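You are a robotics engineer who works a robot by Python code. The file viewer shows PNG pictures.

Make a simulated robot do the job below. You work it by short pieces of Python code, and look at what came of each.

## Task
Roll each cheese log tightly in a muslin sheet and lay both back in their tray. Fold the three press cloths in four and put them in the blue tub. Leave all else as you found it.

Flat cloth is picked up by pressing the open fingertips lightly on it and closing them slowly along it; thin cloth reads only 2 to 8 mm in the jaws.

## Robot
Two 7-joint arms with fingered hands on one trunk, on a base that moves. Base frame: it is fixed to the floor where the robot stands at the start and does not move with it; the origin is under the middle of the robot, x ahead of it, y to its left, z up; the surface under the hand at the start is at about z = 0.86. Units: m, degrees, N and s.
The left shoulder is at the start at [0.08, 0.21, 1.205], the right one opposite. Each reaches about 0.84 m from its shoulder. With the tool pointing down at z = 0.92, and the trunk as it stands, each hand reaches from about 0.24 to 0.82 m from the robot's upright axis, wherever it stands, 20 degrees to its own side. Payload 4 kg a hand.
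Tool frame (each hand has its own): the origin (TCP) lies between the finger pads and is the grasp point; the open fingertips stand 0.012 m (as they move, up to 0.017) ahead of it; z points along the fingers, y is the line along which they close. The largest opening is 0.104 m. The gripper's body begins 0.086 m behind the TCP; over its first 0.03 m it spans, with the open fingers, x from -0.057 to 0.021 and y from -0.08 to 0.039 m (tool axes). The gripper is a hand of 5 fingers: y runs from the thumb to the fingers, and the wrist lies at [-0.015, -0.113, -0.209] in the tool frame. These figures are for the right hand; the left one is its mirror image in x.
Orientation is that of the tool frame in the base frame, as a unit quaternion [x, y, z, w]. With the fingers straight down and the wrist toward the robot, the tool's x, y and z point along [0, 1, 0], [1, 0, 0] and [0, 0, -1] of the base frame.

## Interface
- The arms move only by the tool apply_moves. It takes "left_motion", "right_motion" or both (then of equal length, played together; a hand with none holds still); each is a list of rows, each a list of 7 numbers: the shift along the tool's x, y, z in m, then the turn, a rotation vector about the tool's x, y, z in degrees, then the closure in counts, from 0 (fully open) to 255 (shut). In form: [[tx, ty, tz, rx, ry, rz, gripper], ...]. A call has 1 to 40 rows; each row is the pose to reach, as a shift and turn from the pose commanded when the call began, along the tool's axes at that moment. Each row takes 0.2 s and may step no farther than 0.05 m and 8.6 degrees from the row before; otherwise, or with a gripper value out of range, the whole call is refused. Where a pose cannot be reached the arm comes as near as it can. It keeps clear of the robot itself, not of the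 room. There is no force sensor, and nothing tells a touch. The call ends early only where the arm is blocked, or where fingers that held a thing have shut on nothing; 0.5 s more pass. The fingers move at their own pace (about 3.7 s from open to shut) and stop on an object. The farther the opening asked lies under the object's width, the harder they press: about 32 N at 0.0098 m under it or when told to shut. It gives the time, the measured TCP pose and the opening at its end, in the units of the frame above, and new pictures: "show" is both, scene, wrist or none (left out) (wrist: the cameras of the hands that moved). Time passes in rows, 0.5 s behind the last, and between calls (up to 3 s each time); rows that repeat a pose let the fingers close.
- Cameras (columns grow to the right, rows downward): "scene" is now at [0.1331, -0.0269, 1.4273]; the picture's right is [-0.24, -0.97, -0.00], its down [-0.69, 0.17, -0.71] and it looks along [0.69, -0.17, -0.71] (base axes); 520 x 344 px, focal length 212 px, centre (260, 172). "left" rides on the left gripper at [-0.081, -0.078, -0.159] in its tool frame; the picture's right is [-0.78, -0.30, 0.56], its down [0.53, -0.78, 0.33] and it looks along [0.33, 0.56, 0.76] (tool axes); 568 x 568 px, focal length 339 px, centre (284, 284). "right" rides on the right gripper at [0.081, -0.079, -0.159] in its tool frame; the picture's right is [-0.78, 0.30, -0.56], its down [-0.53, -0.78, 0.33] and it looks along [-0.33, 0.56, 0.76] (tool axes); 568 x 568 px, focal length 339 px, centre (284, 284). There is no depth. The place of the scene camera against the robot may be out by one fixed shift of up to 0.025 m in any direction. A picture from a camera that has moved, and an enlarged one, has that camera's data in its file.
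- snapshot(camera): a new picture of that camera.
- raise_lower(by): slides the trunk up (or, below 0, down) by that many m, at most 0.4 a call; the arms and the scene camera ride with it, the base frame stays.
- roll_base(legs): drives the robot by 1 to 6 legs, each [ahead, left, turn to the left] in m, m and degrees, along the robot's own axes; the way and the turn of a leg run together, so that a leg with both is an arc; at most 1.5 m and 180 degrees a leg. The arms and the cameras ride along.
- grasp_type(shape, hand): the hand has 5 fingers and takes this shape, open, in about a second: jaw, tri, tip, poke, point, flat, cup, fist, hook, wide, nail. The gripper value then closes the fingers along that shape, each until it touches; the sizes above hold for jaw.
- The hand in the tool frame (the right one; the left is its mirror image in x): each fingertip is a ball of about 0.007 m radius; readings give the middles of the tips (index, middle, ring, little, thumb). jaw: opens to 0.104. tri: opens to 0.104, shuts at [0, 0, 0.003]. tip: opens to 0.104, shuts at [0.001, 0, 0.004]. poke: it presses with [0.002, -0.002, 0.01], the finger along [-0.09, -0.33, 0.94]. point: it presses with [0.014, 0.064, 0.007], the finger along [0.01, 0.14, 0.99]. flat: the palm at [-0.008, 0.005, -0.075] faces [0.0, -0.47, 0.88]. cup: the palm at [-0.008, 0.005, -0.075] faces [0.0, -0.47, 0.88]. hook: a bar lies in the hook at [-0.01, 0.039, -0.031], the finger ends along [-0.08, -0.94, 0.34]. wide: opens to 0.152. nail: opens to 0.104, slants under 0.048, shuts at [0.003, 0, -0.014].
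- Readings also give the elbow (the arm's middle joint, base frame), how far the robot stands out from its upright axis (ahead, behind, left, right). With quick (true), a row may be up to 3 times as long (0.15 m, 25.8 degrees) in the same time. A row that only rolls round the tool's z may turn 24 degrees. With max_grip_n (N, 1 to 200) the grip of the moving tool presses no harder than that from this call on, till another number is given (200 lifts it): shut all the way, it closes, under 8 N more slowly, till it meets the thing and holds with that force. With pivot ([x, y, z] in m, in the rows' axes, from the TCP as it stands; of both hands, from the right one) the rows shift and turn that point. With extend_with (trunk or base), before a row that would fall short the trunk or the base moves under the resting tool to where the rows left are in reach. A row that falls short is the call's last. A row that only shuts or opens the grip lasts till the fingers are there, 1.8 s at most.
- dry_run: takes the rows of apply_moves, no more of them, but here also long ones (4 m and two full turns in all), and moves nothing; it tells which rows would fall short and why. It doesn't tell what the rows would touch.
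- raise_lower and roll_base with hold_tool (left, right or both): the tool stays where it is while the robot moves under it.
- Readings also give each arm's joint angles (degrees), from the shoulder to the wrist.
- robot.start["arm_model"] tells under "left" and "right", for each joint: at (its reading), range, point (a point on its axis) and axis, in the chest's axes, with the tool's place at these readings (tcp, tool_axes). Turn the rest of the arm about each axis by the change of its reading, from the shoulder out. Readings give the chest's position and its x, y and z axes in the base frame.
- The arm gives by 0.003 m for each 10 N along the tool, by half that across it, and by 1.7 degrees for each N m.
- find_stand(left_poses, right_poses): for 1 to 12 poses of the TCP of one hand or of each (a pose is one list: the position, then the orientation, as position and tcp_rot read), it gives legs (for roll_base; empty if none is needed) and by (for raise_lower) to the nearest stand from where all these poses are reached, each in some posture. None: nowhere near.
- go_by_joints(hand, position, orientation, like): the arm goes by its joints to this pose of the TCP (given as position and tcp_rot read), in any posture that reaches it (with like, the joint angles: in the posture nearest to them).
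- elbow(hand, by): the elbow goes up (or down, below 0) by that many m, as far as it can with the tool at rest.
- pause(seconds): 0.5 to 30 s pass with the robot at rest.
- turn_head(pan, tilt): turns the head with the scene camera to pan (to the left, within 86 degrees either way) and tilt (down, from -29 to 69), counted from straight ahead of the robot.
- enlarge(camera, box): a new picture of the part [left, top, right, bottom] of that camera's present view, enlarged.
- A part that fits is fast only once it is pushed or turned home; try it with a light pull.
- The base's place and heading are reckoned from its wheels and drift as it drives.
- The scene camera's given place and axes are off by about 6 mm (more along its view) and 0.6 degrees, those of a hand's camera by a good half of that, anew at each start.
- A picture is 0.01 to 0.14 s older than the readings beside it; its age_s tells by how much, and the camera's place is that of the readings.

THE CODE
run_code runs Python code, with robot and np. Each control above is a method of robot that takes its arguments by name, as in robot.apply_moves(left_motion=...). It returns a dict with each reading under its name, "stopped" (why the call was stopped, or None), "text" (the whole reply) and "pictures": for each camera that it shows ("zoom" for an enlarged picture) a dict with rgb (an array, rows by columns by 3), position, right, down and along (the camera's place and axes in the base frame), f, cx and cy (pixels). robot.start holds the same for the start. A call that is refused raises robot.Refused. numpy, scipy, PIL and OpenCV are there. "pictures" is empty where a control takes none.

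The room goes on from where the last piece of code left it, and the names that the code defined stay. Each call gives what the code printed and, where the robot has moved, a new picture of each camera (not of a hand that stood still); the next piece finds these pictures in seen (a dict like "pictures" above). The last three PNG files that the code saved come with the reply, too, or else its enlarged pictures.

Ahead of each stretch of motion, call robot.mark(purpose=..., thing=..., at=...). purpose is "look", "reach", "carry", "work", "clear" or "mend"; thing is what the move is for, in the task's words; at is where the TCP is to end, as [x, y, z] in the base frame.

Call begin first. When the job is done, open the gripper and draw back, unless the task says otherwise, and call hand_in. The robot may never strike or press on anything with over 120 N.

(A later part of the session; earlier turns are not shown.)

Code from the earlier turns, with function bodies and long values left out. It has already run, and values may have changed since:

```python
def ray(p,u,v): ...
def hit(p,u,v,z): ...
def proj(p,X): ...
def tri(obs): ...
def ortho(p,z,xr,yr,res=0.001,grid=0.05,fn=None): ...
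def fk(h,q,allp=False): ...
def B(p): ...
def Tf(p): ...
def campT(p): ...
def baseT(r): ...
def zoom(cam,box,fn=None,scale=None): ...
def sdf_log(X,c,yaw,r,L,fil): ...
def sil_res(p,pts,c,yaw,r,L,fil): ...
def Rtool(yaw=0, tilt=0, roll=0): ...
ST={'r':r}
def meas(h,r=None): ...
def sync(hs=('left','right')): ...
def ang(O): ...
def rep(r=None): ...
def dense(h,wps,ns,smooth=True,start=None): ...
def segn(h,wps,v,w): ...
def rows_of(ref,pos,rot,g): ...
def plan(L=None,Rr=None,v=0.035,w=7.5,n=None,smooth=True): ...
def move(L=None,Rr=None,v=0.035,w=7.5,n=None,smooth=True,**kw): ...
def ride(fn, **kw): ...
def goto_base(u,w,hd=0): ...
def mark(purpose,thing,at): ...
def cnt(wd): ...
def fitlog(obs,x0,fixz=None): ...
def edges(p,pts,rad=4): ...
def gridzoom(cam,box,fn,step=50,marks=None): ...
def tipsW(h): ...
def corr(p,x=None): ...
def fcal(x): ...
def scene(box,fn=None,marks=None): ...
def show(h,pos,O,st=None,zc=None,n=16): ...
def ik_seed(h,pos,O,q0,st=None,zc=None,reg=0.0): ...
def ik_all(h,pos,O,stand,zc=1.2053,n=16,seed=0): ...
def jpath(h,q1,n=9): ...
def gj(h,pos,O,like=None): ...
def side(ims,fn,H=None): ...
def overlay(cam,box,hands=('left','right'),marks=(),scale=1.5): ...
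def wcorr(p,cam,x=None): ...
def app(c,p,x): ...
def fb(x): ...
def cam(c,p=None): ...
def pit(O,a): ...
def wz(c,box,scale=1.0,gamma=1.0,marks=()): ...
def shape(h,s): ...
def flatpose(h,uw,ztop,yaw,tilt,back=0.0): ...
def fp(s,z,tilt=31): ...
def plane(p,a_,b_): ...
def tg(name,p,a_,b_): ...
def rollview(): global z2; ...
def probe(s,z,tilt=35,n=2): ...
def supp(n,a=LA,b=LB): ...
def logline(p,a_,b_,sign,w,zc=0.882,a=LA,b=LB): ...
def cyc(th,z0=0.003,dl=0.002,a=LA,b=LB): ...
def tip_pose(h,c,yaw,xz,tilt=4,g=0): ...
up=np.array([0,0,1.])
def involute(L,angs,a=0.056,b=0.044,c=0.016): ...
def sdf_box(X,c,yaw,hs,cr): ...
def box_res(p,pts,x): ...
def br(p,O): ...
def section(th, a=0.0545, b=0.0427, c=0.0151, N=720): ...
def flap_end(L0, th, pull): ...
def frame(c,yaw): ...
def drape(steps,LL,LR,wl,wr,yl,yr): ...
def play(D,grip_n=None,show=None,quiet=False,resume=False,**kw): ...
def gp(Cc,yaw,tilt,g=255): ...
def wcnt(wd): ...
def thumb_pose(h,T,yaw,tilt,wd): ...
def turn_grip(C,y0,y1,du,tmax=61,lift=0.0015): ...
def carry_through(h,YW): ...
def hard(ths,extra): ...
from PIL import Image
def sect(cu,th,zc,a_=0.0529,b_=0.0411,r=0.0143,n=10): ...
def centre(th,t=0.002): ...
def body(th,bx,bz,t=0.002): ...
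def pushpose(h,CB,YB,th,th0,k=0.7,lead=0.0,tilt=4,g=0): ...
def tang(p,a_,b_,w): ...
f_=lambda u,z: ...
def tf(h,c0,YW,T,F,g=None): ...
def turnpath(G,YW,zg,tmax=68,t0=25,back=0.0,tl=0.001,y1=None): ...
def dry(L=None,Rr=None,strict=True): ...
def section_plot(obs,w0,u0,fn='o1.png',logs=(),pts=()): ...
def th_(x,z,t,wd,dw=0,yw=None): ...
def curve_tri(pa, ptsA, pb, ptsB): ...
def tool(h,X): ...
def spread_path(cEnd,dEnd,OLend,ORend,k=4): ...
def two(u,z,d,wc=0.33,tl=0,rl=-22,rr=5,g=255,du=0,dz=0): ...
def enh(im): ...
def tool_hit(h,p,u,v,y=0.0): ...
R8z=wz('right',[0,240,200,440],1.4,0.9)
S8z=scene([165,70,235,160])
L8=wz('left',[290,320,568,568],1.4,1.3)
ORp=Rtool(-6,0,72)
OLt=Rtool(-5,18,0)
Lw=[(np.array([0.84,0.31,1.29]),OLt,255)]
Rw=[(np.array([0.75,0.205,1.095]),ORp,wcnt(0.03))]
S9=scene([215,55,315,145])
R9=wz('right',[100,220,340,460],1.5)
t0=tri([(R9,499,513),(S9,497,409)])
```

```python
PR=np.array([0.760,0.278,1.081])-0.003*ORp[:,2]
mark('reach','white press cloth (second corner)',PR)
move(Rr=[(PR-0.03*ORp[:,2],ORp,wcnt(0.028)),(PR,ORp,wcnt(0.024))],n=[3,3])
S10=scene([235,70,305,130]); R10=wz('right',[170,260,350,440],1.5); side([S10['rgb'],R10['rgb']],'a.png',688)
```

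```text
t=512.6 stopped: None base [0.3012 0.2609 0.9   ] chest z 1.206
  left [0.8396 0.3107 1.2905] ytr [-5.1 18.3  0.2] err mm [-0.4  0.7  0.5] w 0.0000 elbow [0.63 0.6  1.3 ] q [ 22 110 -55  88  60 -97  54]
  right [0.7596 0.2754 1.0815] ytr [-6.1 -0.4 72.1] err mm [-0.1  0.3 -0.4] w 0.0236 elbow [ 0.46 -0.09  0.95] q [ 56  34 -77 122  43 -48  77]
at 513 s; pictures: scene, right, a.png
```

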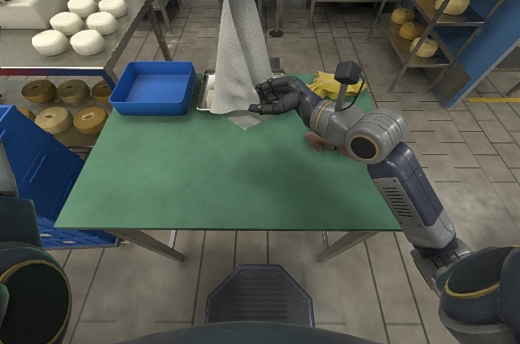

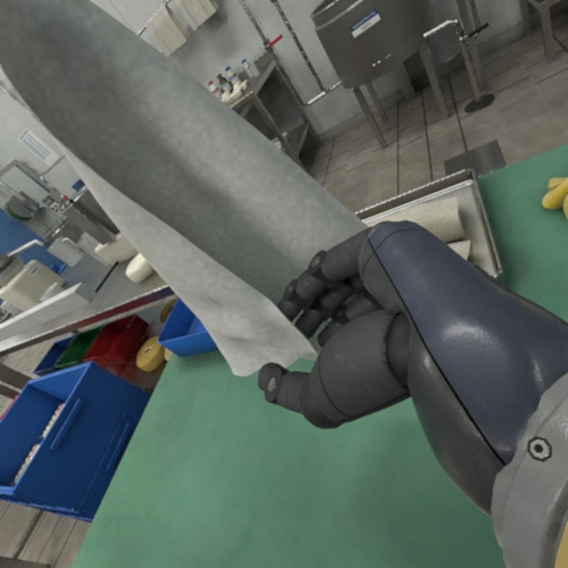

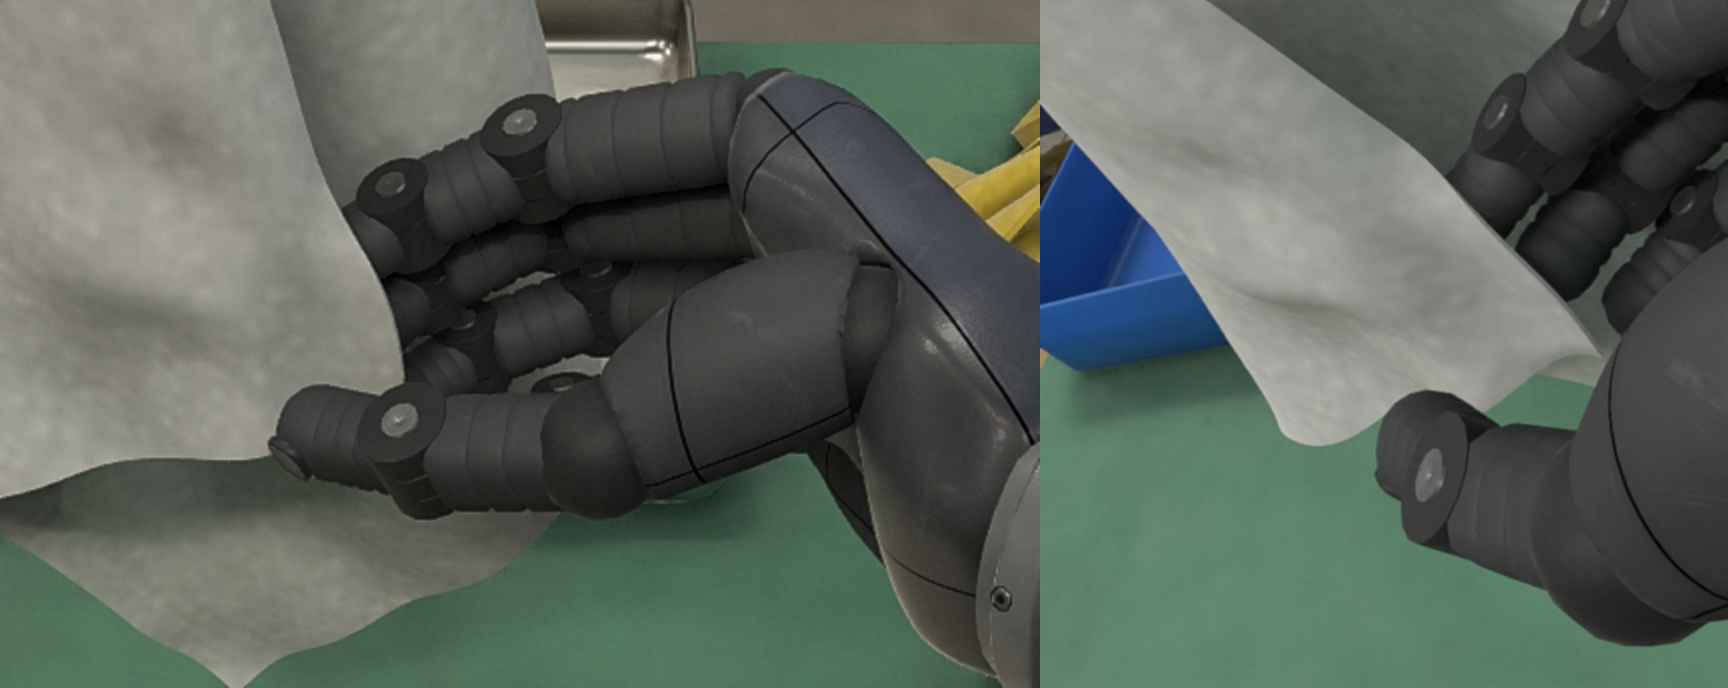

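```python
move(Rr=[(PR+up*0.001,ORp,255)],n=[1],grip_n=18)
S10=scene([235,70,305,130]); R10=wz('right',[170,260,350,440],1.5); side([S10['rgb'],R10['rgb']],'a.png',688); print(ST['r']['right_fingertips'],ST['r']['left_fingertips'])
```

```text
t=513.5 stopped: None base [0.3012 0.2609 1.    ] chest z 1.206
  left [0.8395 0.3105 1.2908] ytr [-5.1 18.3  0.2] err mm [-0.5  0.5  0.8] w 0.0000 elbow [0.63 0.6  1.3 ] q [ 22 110 -55  88  60 -97  54]
  right [0.7597 0.2751 1.0823] ytr [-6.1 -0.4 72.1] err mm [-0.  -0.1 -0.6] w 0.0145 elbow [ 0.46 -0.09  0.96] q [ 56  34 -76 122  43 -48  77]
[[0.0053, 0.0138, 0.0043], [-0.0105, 0.012, 0.0038], [-0.028, 0.011, 0.0014], [-0.0423, 0.015, -0.0118], [0.0003, -0.0154, 0.0038]] [[-0.005, 0.002, 0.0046], [0.0096, 0.0019, 0.0058], [0.0271, 0.0004, -0.0004], [0.0422, 0.0023, -0.012], [0.0021, -0.0032, 0.0018]]
at 514 s; pictures: scene, right, a.png
```

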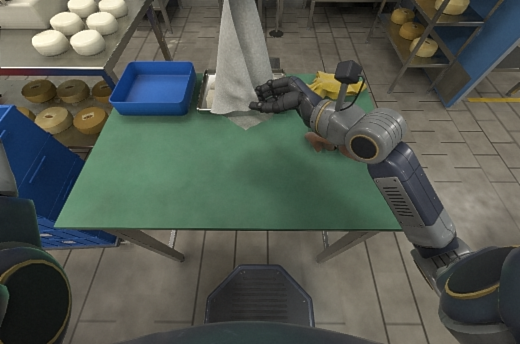

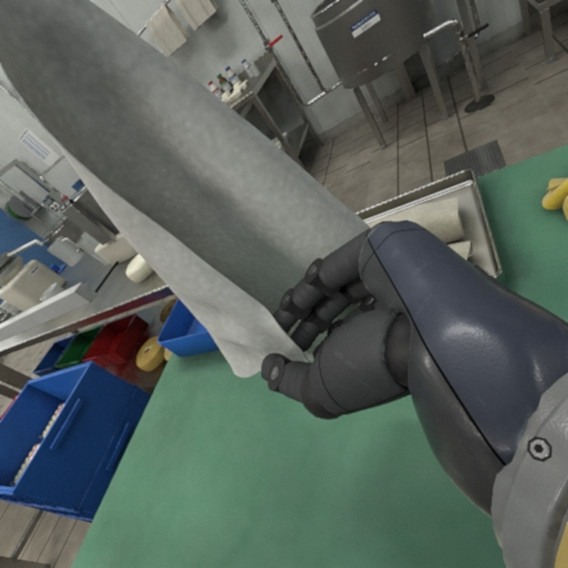

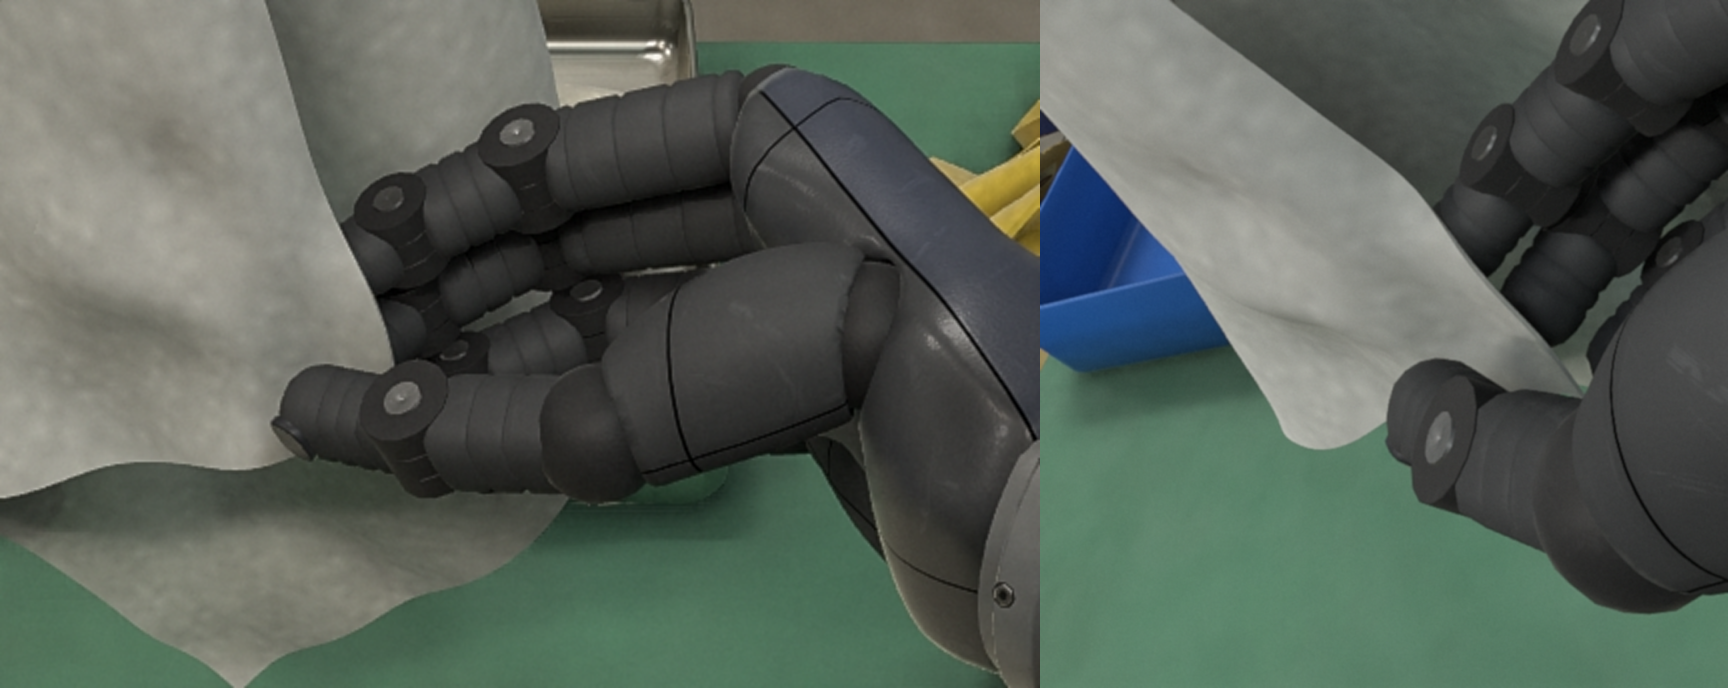

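```python
r=robot.snapshot(camera='right'); print({k:v for k,v in r.items() if 'width' in k or 'fingertips' in k or k=='time_s'})
S10=scene([235,70,305,130]); R10=wz('right',[170,260,350,440],1.5); side([S10['rgb'],R10['rgb']],'a.png',688)
OLs=Rtool(-88,48,32); ORs=Rtool(0,0,18)
Lw,Rw=spread_path([0.80,0.33,1.175],0.254,OLs,ORs); dry(Lw,Rw)
```

```text
{}
every row is in reach
at 515 s; pictures: scene, right, a.png
```

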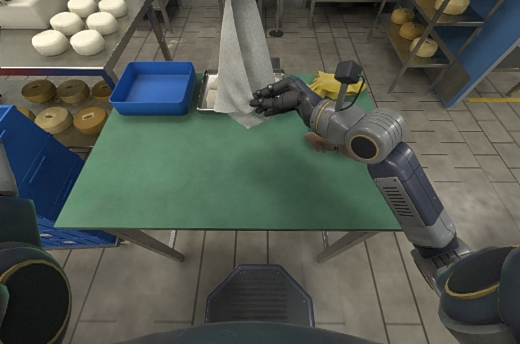

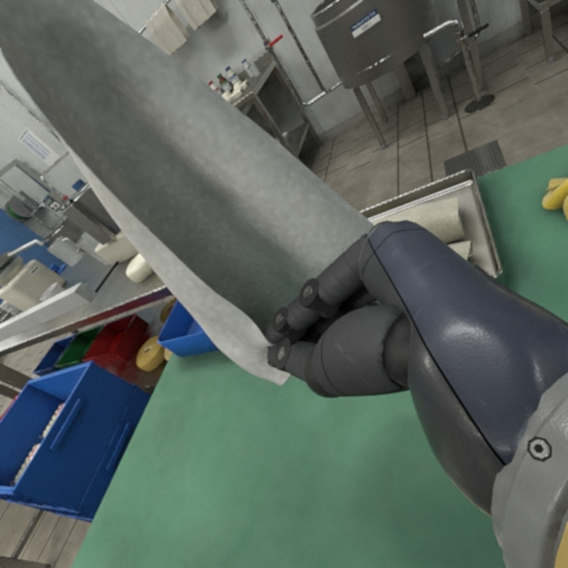

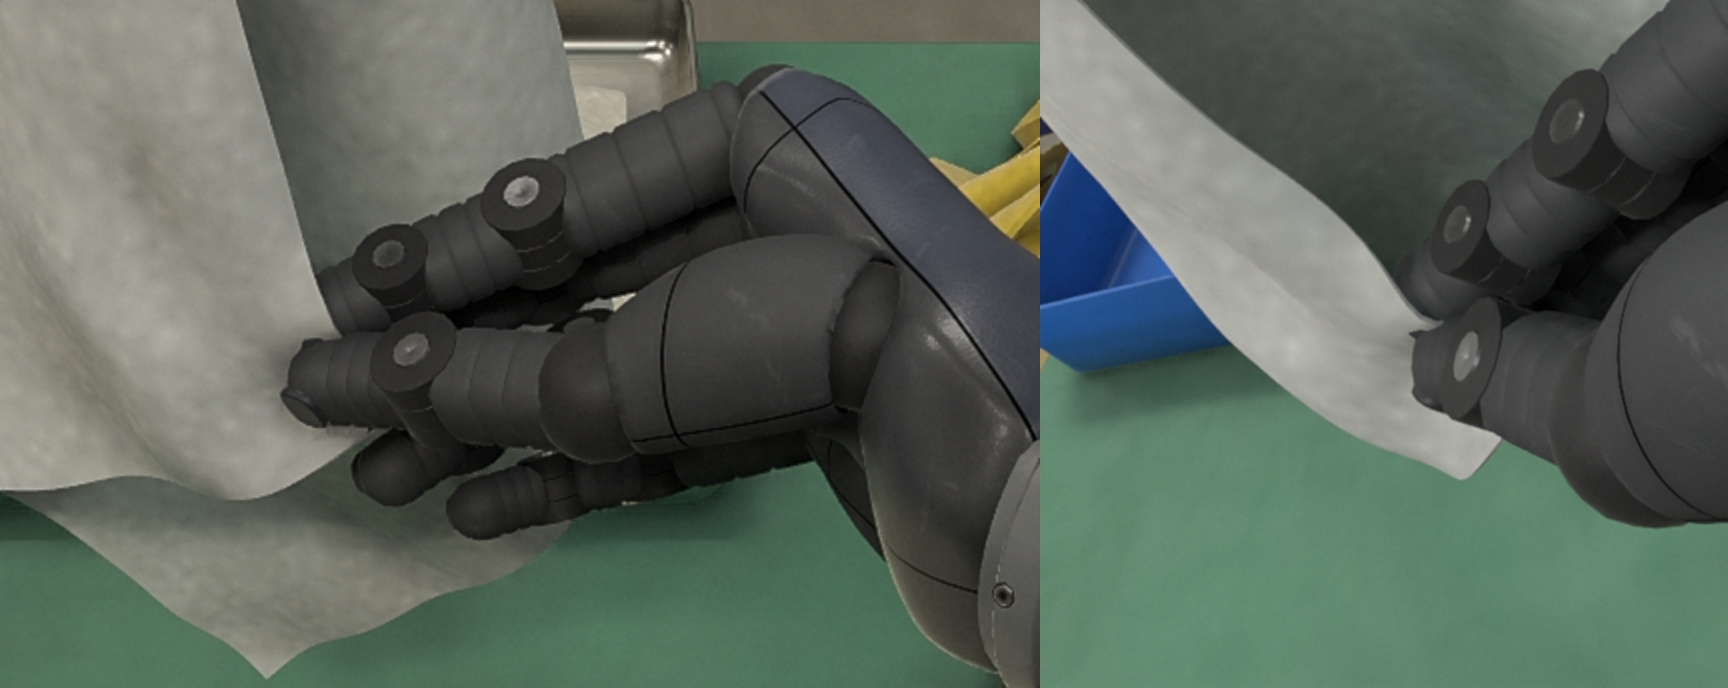

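```python
mark('work','white press cloth (spread)',Lw[-1][0])
move(Lw,Rw,n=[4,4,4,4])
S11=scene([130,0,370,180],'a.png'); print(ST['r']['right_fingertips'],ST['r']['left_fingertips'])
```

```text
t=519.0 stopped: None base [0.3012 0.2609 1.    ] chest z 1.206
  left [0.7998 0.456  1.1751] ytr [-87.6  48.7  32.1] err mm [-0.2 -1.   0.1] w 0.0000 elbow [0.54 0.66 1.04] q [ 45  59 -30  76 122 -96 -86]
  right [0.7994 0.207  1.1747] ytr [ 0.5  0.2 18.1] err mm [-0.6  4.  -0.3] w 0.0000 elbow [ 0.62 -0.13  1.22] q [ 34  94 -57 101  72 -92  70]
[[0.0082, 0.0033, 0.0036], [-0.0105, 0.0019, 0.0048], [-0.0283, -0.0006, 0.0018], [-0.042, 0.0014, -0.0123], [0.0001, -0.0033, 0.0038]] [[-0.0062, 0.0012, 0.0044], [0.0099, 0.0042, 0.0053], [0.0271, 0.0004, -0.0004], [0.0422, 0.0023, -0.012], [0.0027, -0.0019, 0.0021]]
at 519 s; pictures: scene, right, left, a.png
```

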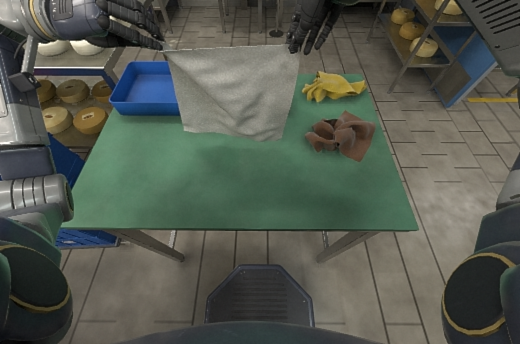

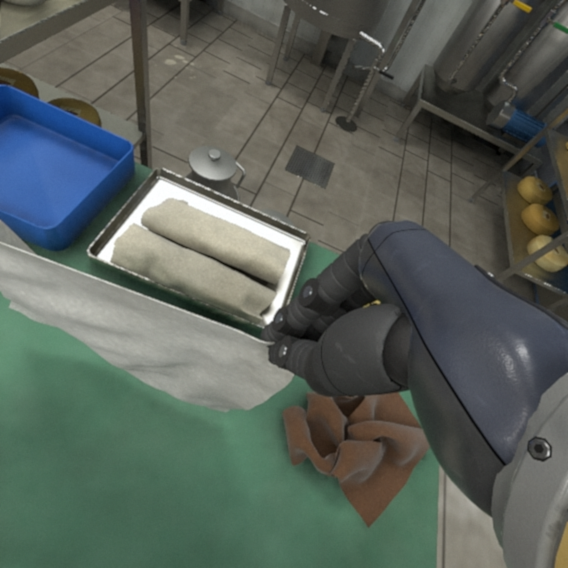

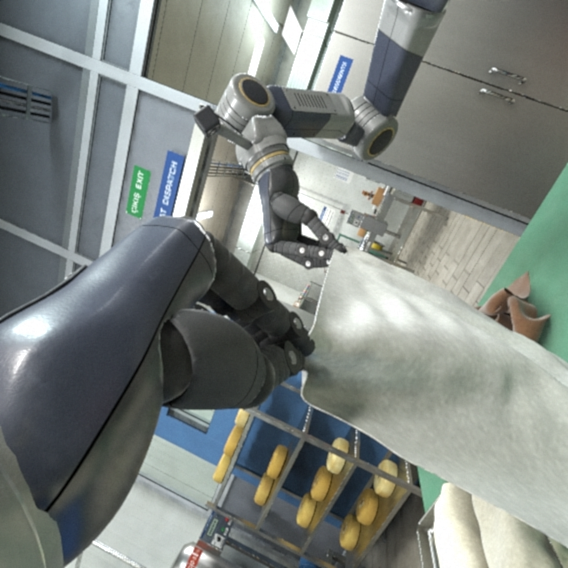

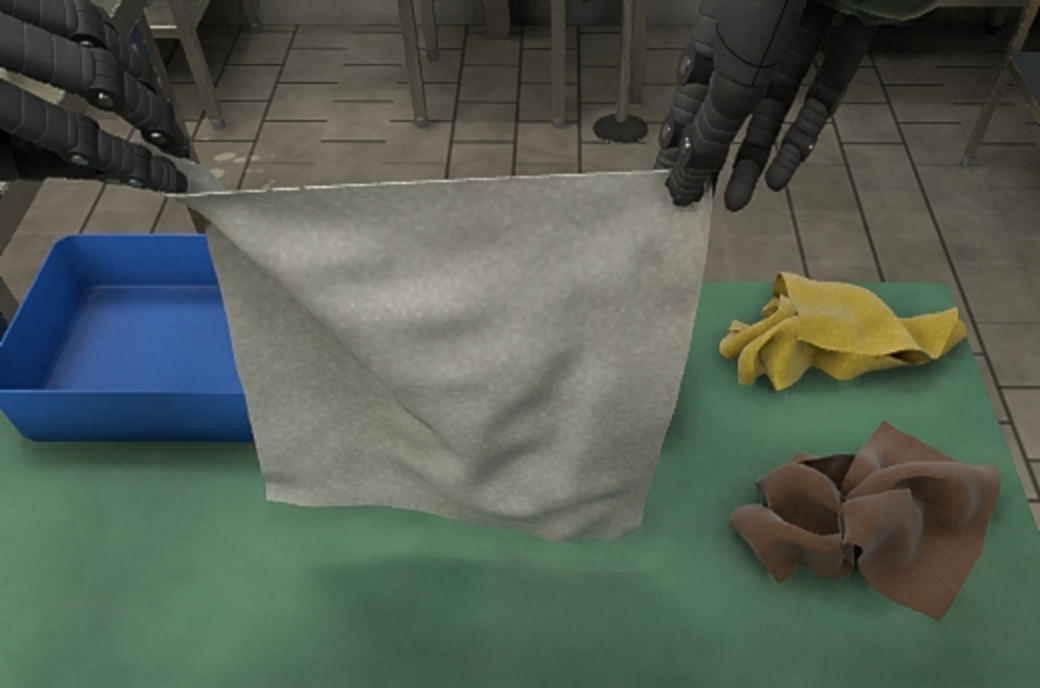

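```python
L11=wz('left',[250,290,390,430],1.3,1.3); s=scene([150,25,200,65]); s2=scene([235,105,295,150])
side([L11['rgb'],s['rgb']],'a.png',688); Image.fromarray(s2['rgb']).save('b.png')
pr=cam('right')
print(tri([(S11,267,499),(pr,9,307)]), tri([(S11,640,528),(pr,252,408)]), tri([(S11,560,540),(pr,222,411)]))
```

```text
(array([0.8226, 0.4889, 0.915 ]), [array([1.2, 0.6]), array([-0.7, -0.5])]) (array([0.8329, 0.1859, 0.8767]), [array([18.6, -2. ]), array([-10.5,  -3.5])]) (array([0.8076, 0.2368, 0.896 ]), [array([37.1, -5. ]), array([-22.4,  -5.8])])
at 520 s; pictures: a.png, b.png
```

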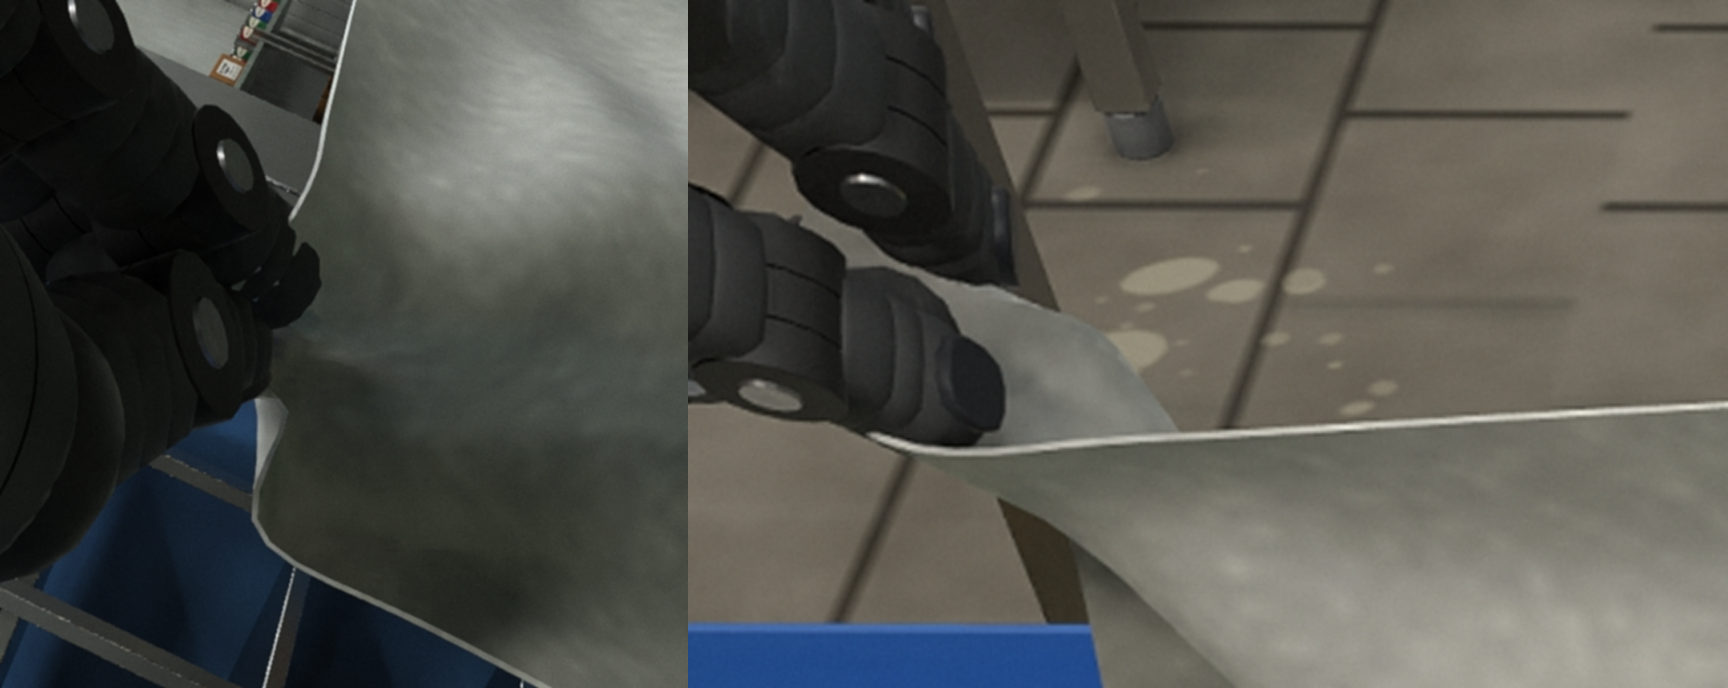

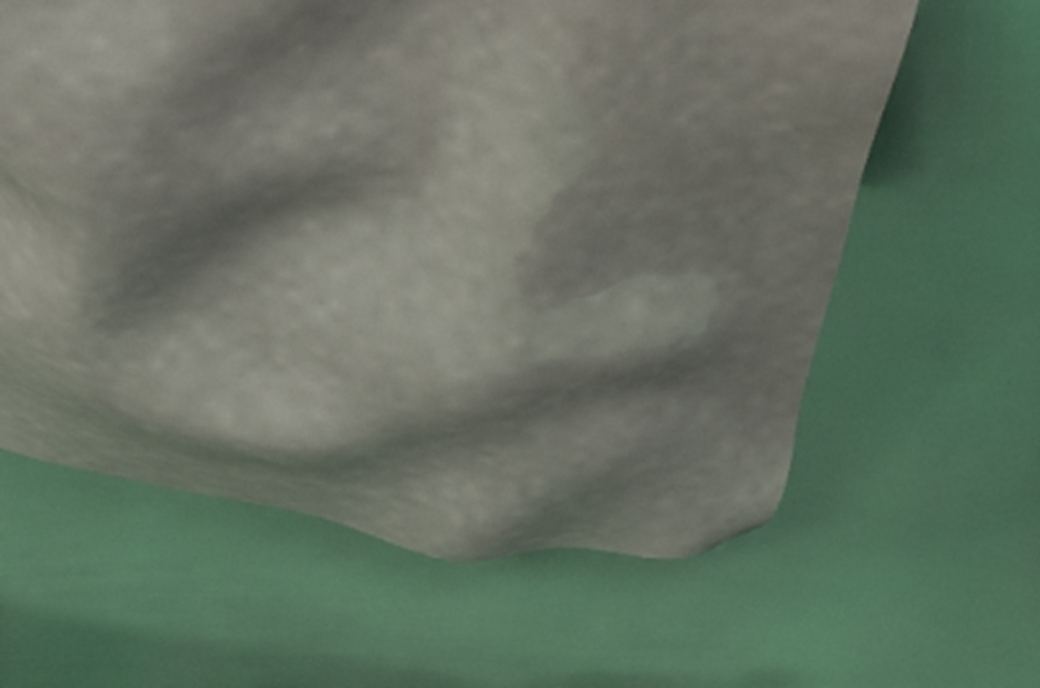

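```python
def twoO(u,z,d,OL,OR,wc=0.33,g=255,du=0,dz=0):
    return (np.array([u+du/2,wc+d/2,z+dz/2]),OL,g),(np.array([u-du/2,wc-d/2,z-dz/2]),OR,g)
W=[twoO(0.865,1.165,0.249,Rtool(-88,46,28),Rtool(0,-2,18)),twoO(0.892,1.138,0.249,Rtool(-88,44,24),Rtool(0,-5,18)),twoO(0.835,1.105,0.249,Rtool(-88,44,24),Rtool(0,-3,18)),
   twoO(0.765,1.05,0.249,Rtool(-88,42,22),Rtool(0,0,18)),twoO(0.71,1.0,0.249,Rtool(-88,40,20),Rtool(0,2,18)),twoO(0.675,0.968,0.249,Rtool(-88,40,20),Rtool(0,2,18))]
Lw=[a for a,b in W];Rw=[b for a,b in W]
dry(Lw,Rw)
mark('work','white press cloth (lay and fold)',Lw[-1][0])
move(Lw,Rw,n=[4,3,4,4,3,3])
S12=scene([150,80,350,220],'a.png')
```

```text
every row is in reach
t=524.7 stopped: None base [0.3012 0.2609 0.9   ] chest z 1.206
  left [0.6743 0.4525 0.9685] ytr [-87.9  40.7  20.4] err mm [-0.7 -2.   0.5] w 0.0000 elbow [0.39 0.58 0.93] q [  73   24  -48   96  104 -108  -92]
  right [0.6753 0.2065 0.9681] ytr [ 0.1  1.9 17.8] err mm [0.3 1.  0.1] w 0.0000 elbow [ 0.56 -0.16  1.09] q [ 47  66 -96 135  31 -84  91]
at 525 s; pictures: scene, right, left, a.png
```

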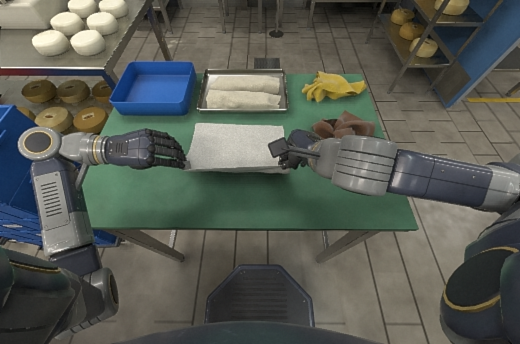

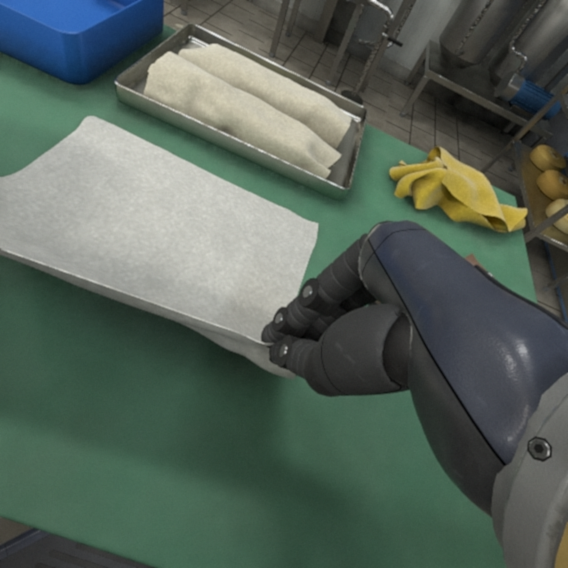

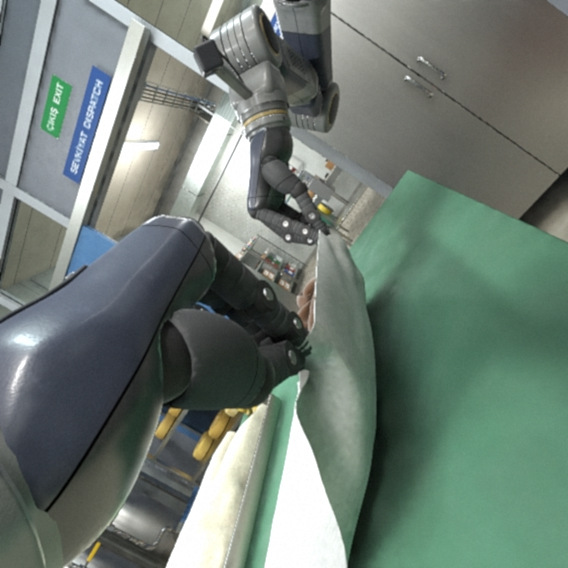

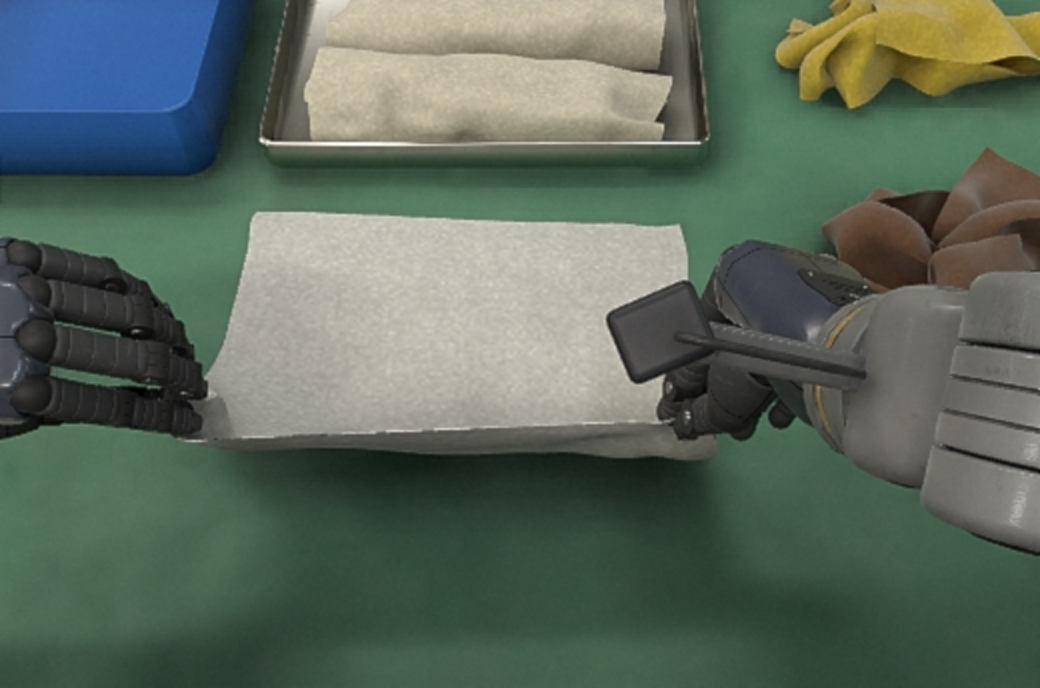

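```python
pr=cam('right')
FL=tri([(S12,253,212),(pr,88,116)]); FR=tri([(S12,681,225),(pr,318,223)]); print(FL,FR)
print(hit(S12,253,212,0.862),hit(S12,681,225,0.862),hit(S12,228,335,0.862),hit(S12,688,280,0.862))
show('left',np.array([0.87,0.46,0.886]),Rtool(-88,30,0)); show('right',np.array([0.865,0.21,0.884]),Rtool(0,-22,18))
L12=wz('left',[250,290,390,430],1.3,1.0); s=scene([165,145,215,180]); side([L12['rgb'],s['rgb']],'a.png',688)
R12=wz('right',[220,290,350,420],1.3,0.9); s2=scene([260,150,305,182]); side([R12['rgb'],s2['rgb']],'b.png',688)
```

```text
(array([0.8976, 0.4823, 0.8617]), [array([-1. ,  4.2]), array([ 1.7, -2. ])]) (array([0.8941, 0.1937, 0.8622]), [array([-1.6, -0.2]), array([0.7, 0.4])])
[0.9011 0.4821 0.862 ] [0.8941 0.1927 0.862 ] [0.7984 0.4808 0.862 ] [0.8471 0.19   0.862 ]
left [0.87  0.46  0.886] 16
    [  25.   56.  -19.   29.   81. -101. -102.] [0.59 0.58 1.02]
    [  29.   58.  -37.   29.   96.  -97. -102.] [0.58 0.61 1.03]
    [  33.   62.  -60.   29.  118.  -92. -103.] [0.58 0.63 1.06]
    [  35.   67.  -83.   29.  140.  -87. -107.] [0.59 0.65 1.09]
right [0.865 0.21  0.884] 16
    [ 27.  69. -81.  69.  71. -67.  42.] [ 0.62 -0.09  1.09]
    [ 25.  60. -67.  69.  59. -75.  39.] [ 0.61 -0.07  1.05]
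    [ 16.  50. -44.  69.  42. -85.  31.] [ 0.59 -0.02  1.  ]
    [  5.  45. -22.  69.  28. -90.  23.] [0.58 0.03 0.98]
at 525 s; pictures: a.png, b.png
```

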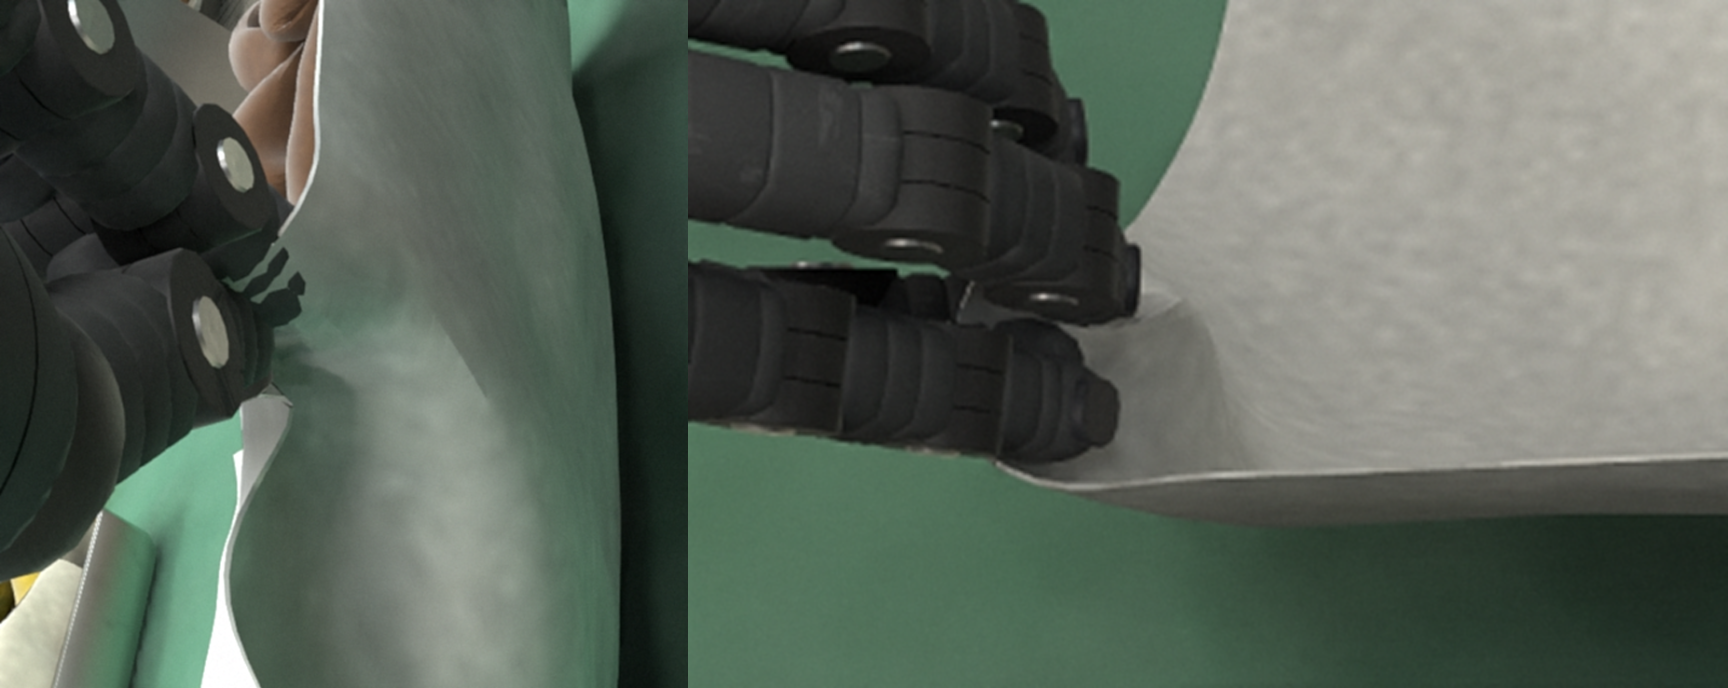

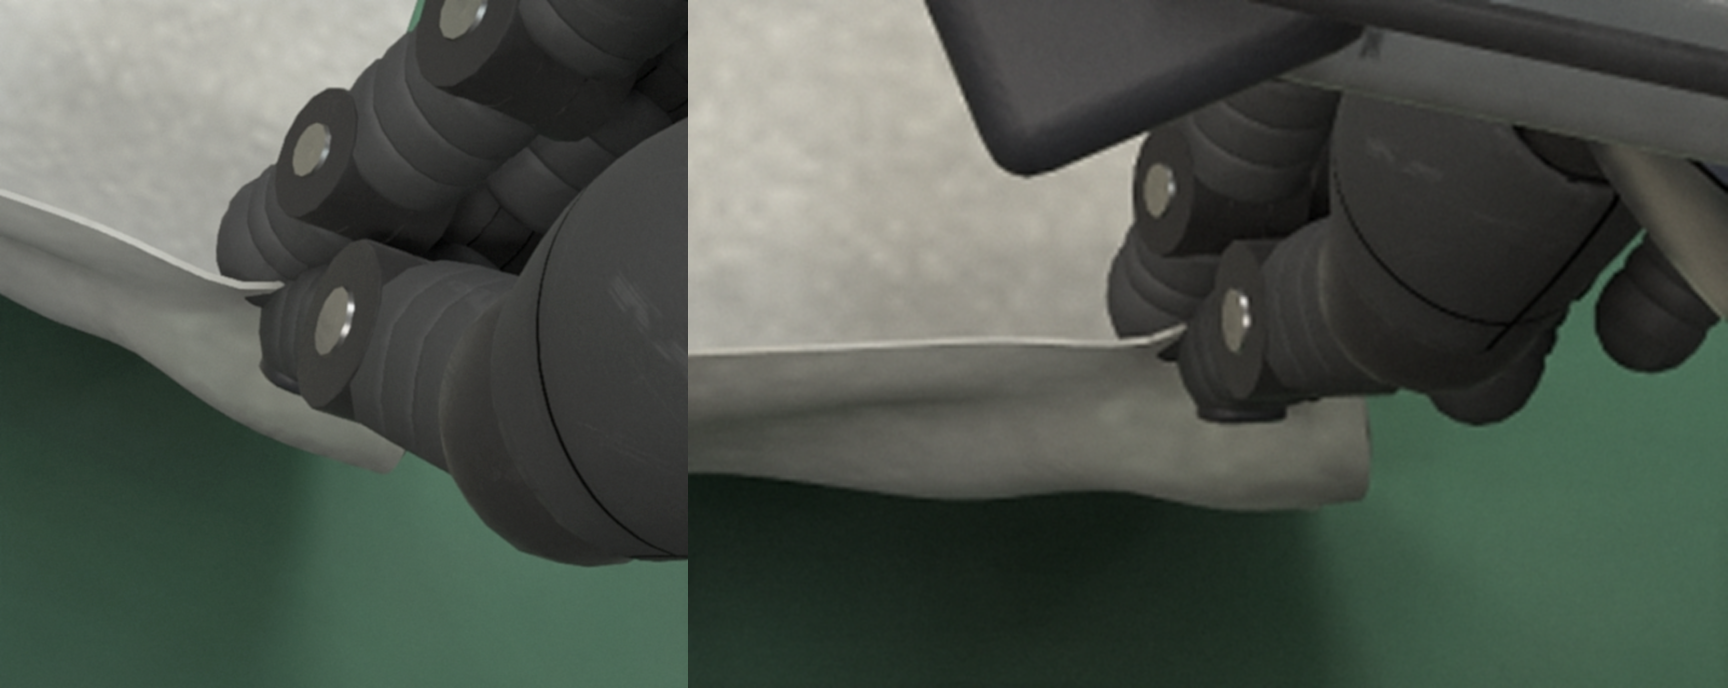

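```python
W=[twoO(0.715,0.977,0.245,Rtool(-62,22,8),Rtool(0,-5,18)),twoO(0.775,0.967,0.245,Rtool(-32,2,-8),Rtool(0,-13,18)),twoO(0.838,0.928,0.246,Rtool(-10,-15,-18),Rtool(0,-20,16)),twoO(0.876,0.884,0.247,Rtool(0,-22,-18),Rtool(0,-22,15),wc=0.331)]
Lw=[a for a,b in W];Rw=[b for a,b in W]
dry(Lw,Rw)
mark('work','white press cloth (first fold)',Lw[-1][0])
move(Lw,Rw,n=[5,5,4,4])
S13=scene([150,80,350,220],'a.png')
```

```text
every row is in reach
t=529.1 stopped: None base [0.3012 0.2609 0.9   ] chest z 1.206
  left [0.876  0.455  0.8847] ytr [ -0.1 -21.7 -18. ] err mm [-0.   0.5  0.7] w 0.0000 elbow [0.57 0.61 1.02] q [ 32  54 -48  65  52 -85  15]
  right [0.8759 0.2076 0.8832] ytr [  0.3 -21.8  15. ] err mm [-0.1  0.1 -0.8] w 0.0000 elbow [ 0.63 -0.08  1.1 ] q [ 25  70 -81  67  69 -69  43]
at 529 s; pictures: scene, right, left, a.png
```

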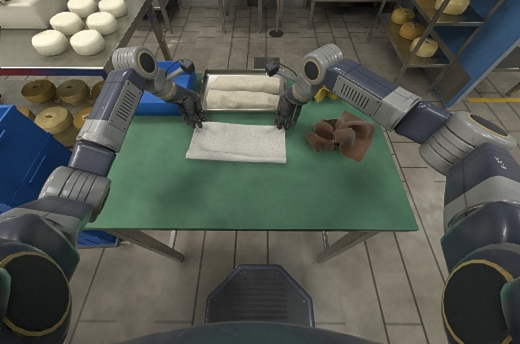

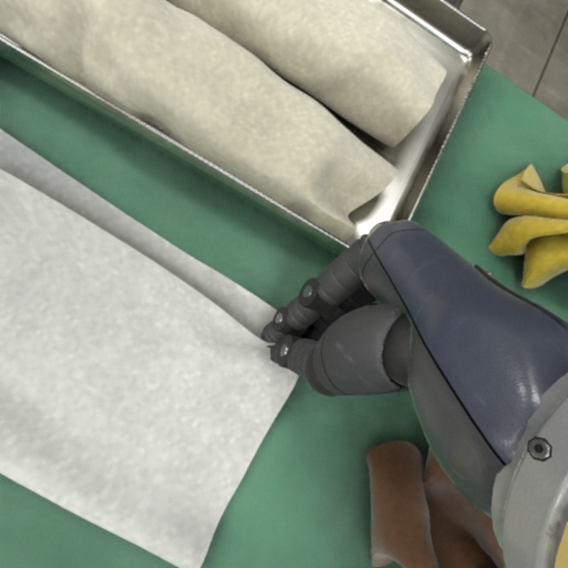

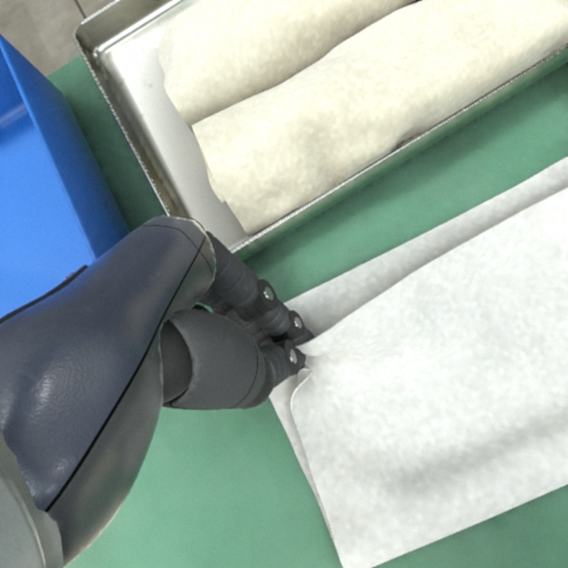

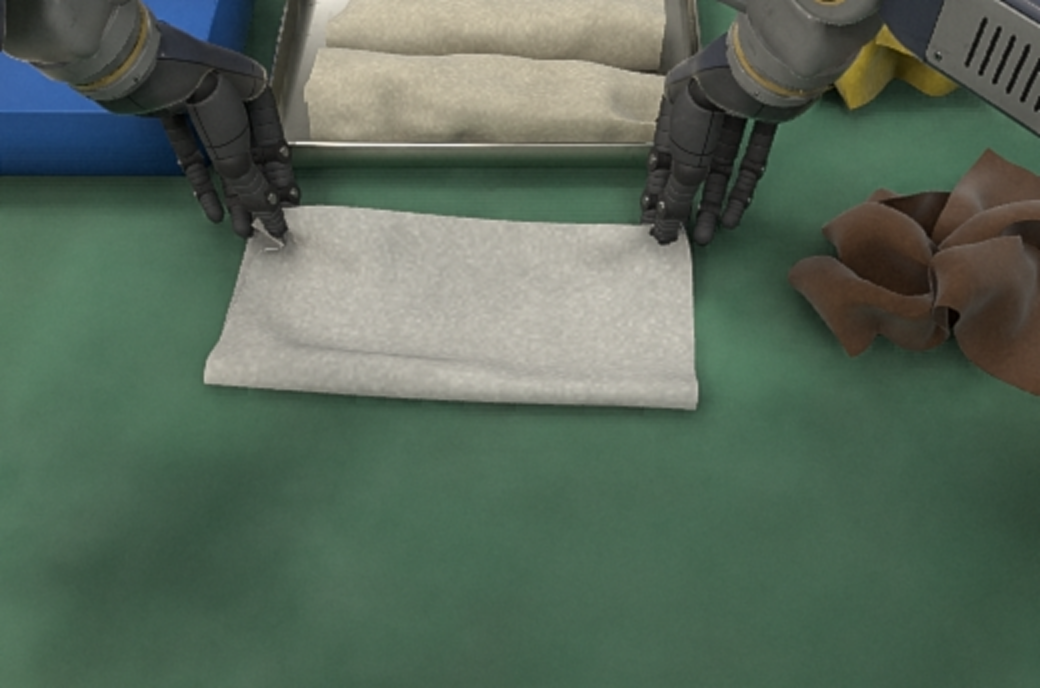

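```python
pl=cam('left'); pr=cam('right')
print('bottom edge',hit(pl,350,271,0.862),hit(pl,500,193,0.862),hit(pr,50,160,0.862),hit(pr,250,295,0.862))
print('top edge'); curve_tri(S13,[(330,206),(400,212),(500,219),(600,223)],pl,[(315,338),(350,312),(400,281),(450,251),(500,222),(568,187)])
curve_tri(S13,[(400,212),(500,219),(600,223)],pr,[(0,168),(60,203),(130,245),(200,290),(260,338)])
print('fold',hit(S13,205,382,0.866),hit(S13,697,408,0.866))
L13=wz('left',[240,280,380,450],1.3,1.6); s=scene([185,110,225,145]); side([L13['rgb'],s['rgb']],'a.png',688)
```

```text
bottom edge [0.9014 0.4029 0.862 ] [0.8974 0.3007 0.862 ] [0.9022 0.3845 0.862 ] [0.8944 0.2393 0.862 ]
top edge
(330, 206) [0.8771 0.4201 0.895 ] err 0.2 [348. 313.]
(400, 212) [0.8792 0.3765 0.8882] err 0.4 [418. 270.]
(500, 219) [0.8801 0.3126 0.8818] err 0.1 [518. 213.]
(600, 223) [0.887  0.2538 0.8591] err 35.9 [568. 187.]
(400, 212) [0.88   0.3768 0.8872] err 0.0 [ 13. 175.]
(500, 219) [0.8807 0.3127 0.8811] err 0.2 [126. 243.]
(600, 223) [0.8764 0.2478 0.8831] err 0.0 [224. 309.]
fold [0.761  0.4867 0.866 ] [0.7471 0.1893 0.866 ]
at 530 s; pictures: a.png
```

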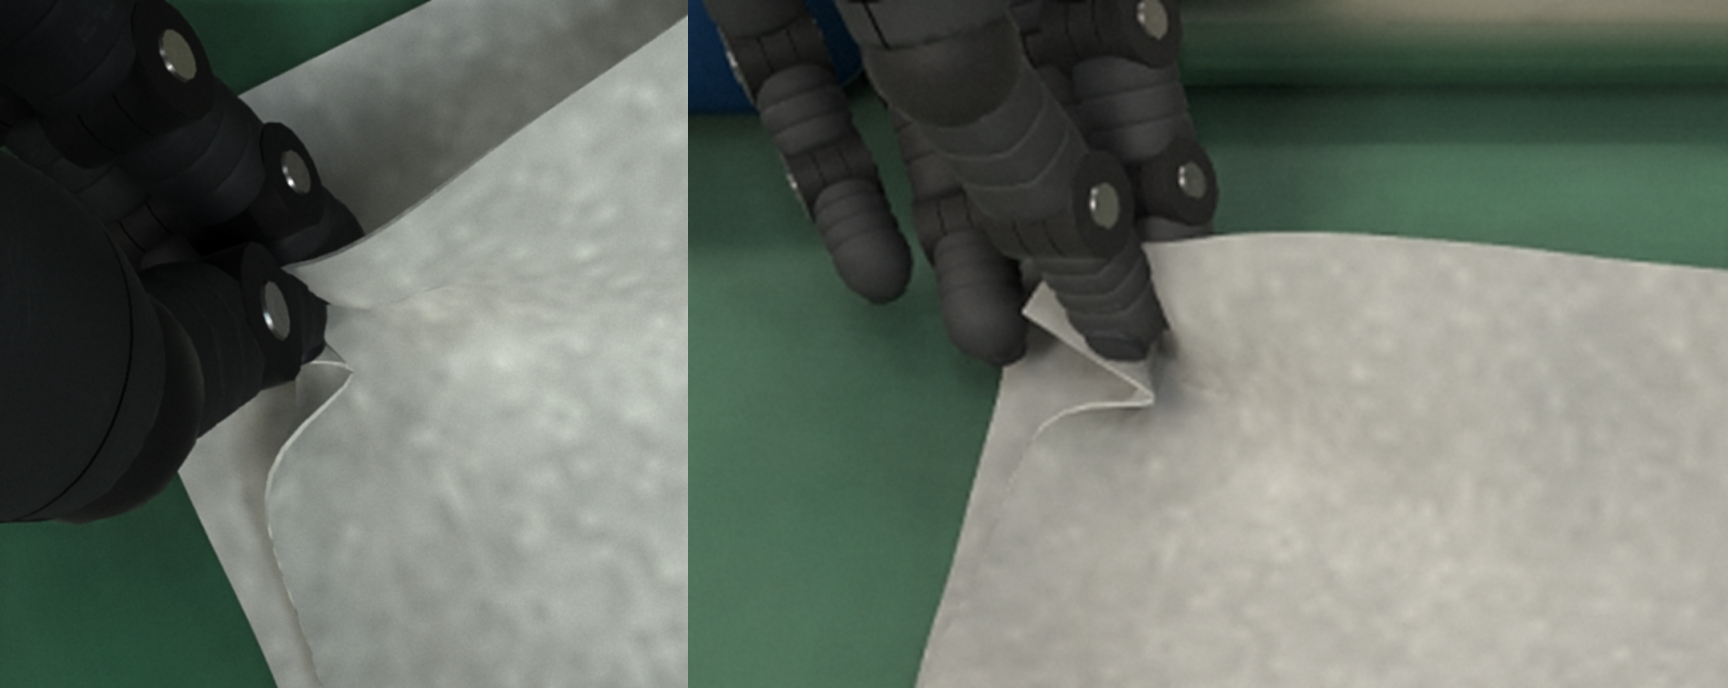

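```python
OLf=Rtool(0,-22,-18); ORf=Rtool(0,-22,15)
OL2=Rtool(-86,1,0); OR2=Rtool(86,1,-10)
print(np.round(OR2,2))
g1=wcnt(0.024); g2=wcnt(0.05)
Lw=[(np.array([0.888,0.456,0.882]),OLf,255),(np.array([0.889,0.457,0.882]),OLf,g1),(np.array([0.902,0.464,0.905]),Rtool(-5,-18,-15),g1),(np.array([0.89,0.47,0.945]),Rtool(-45,-6,-6),g2),(np.array([0.878,0.456,0.915]),OL2,g2)]
Rw=[(np.array([0.886,0.207,0.882]),ORf,255),(np.array([0.887,0.206,0.882]),ORf,g1),(np.array([0.90,0.202,0.905]),Rtool(5,-18,12),g1),(np.array([0.82,0.30,0.95]),Rtool(45,-6,0),g2),(np.array([0.775,0.456,0.915]),OR2,g2)]
dry(Lw+[(np.array([0.878,0.456,0.871]),OL2,g2)],Rw+[(np.array([0.775,0.456,0.871]),OR2,g2)],strict=False)
```

```text
[[-0.98  0.07  0.17]
 [ 0.07  1.    0.01]
 [-0.17  0.02 -0.98]]
every row is in reach
at 530 s; pictures: scene
```

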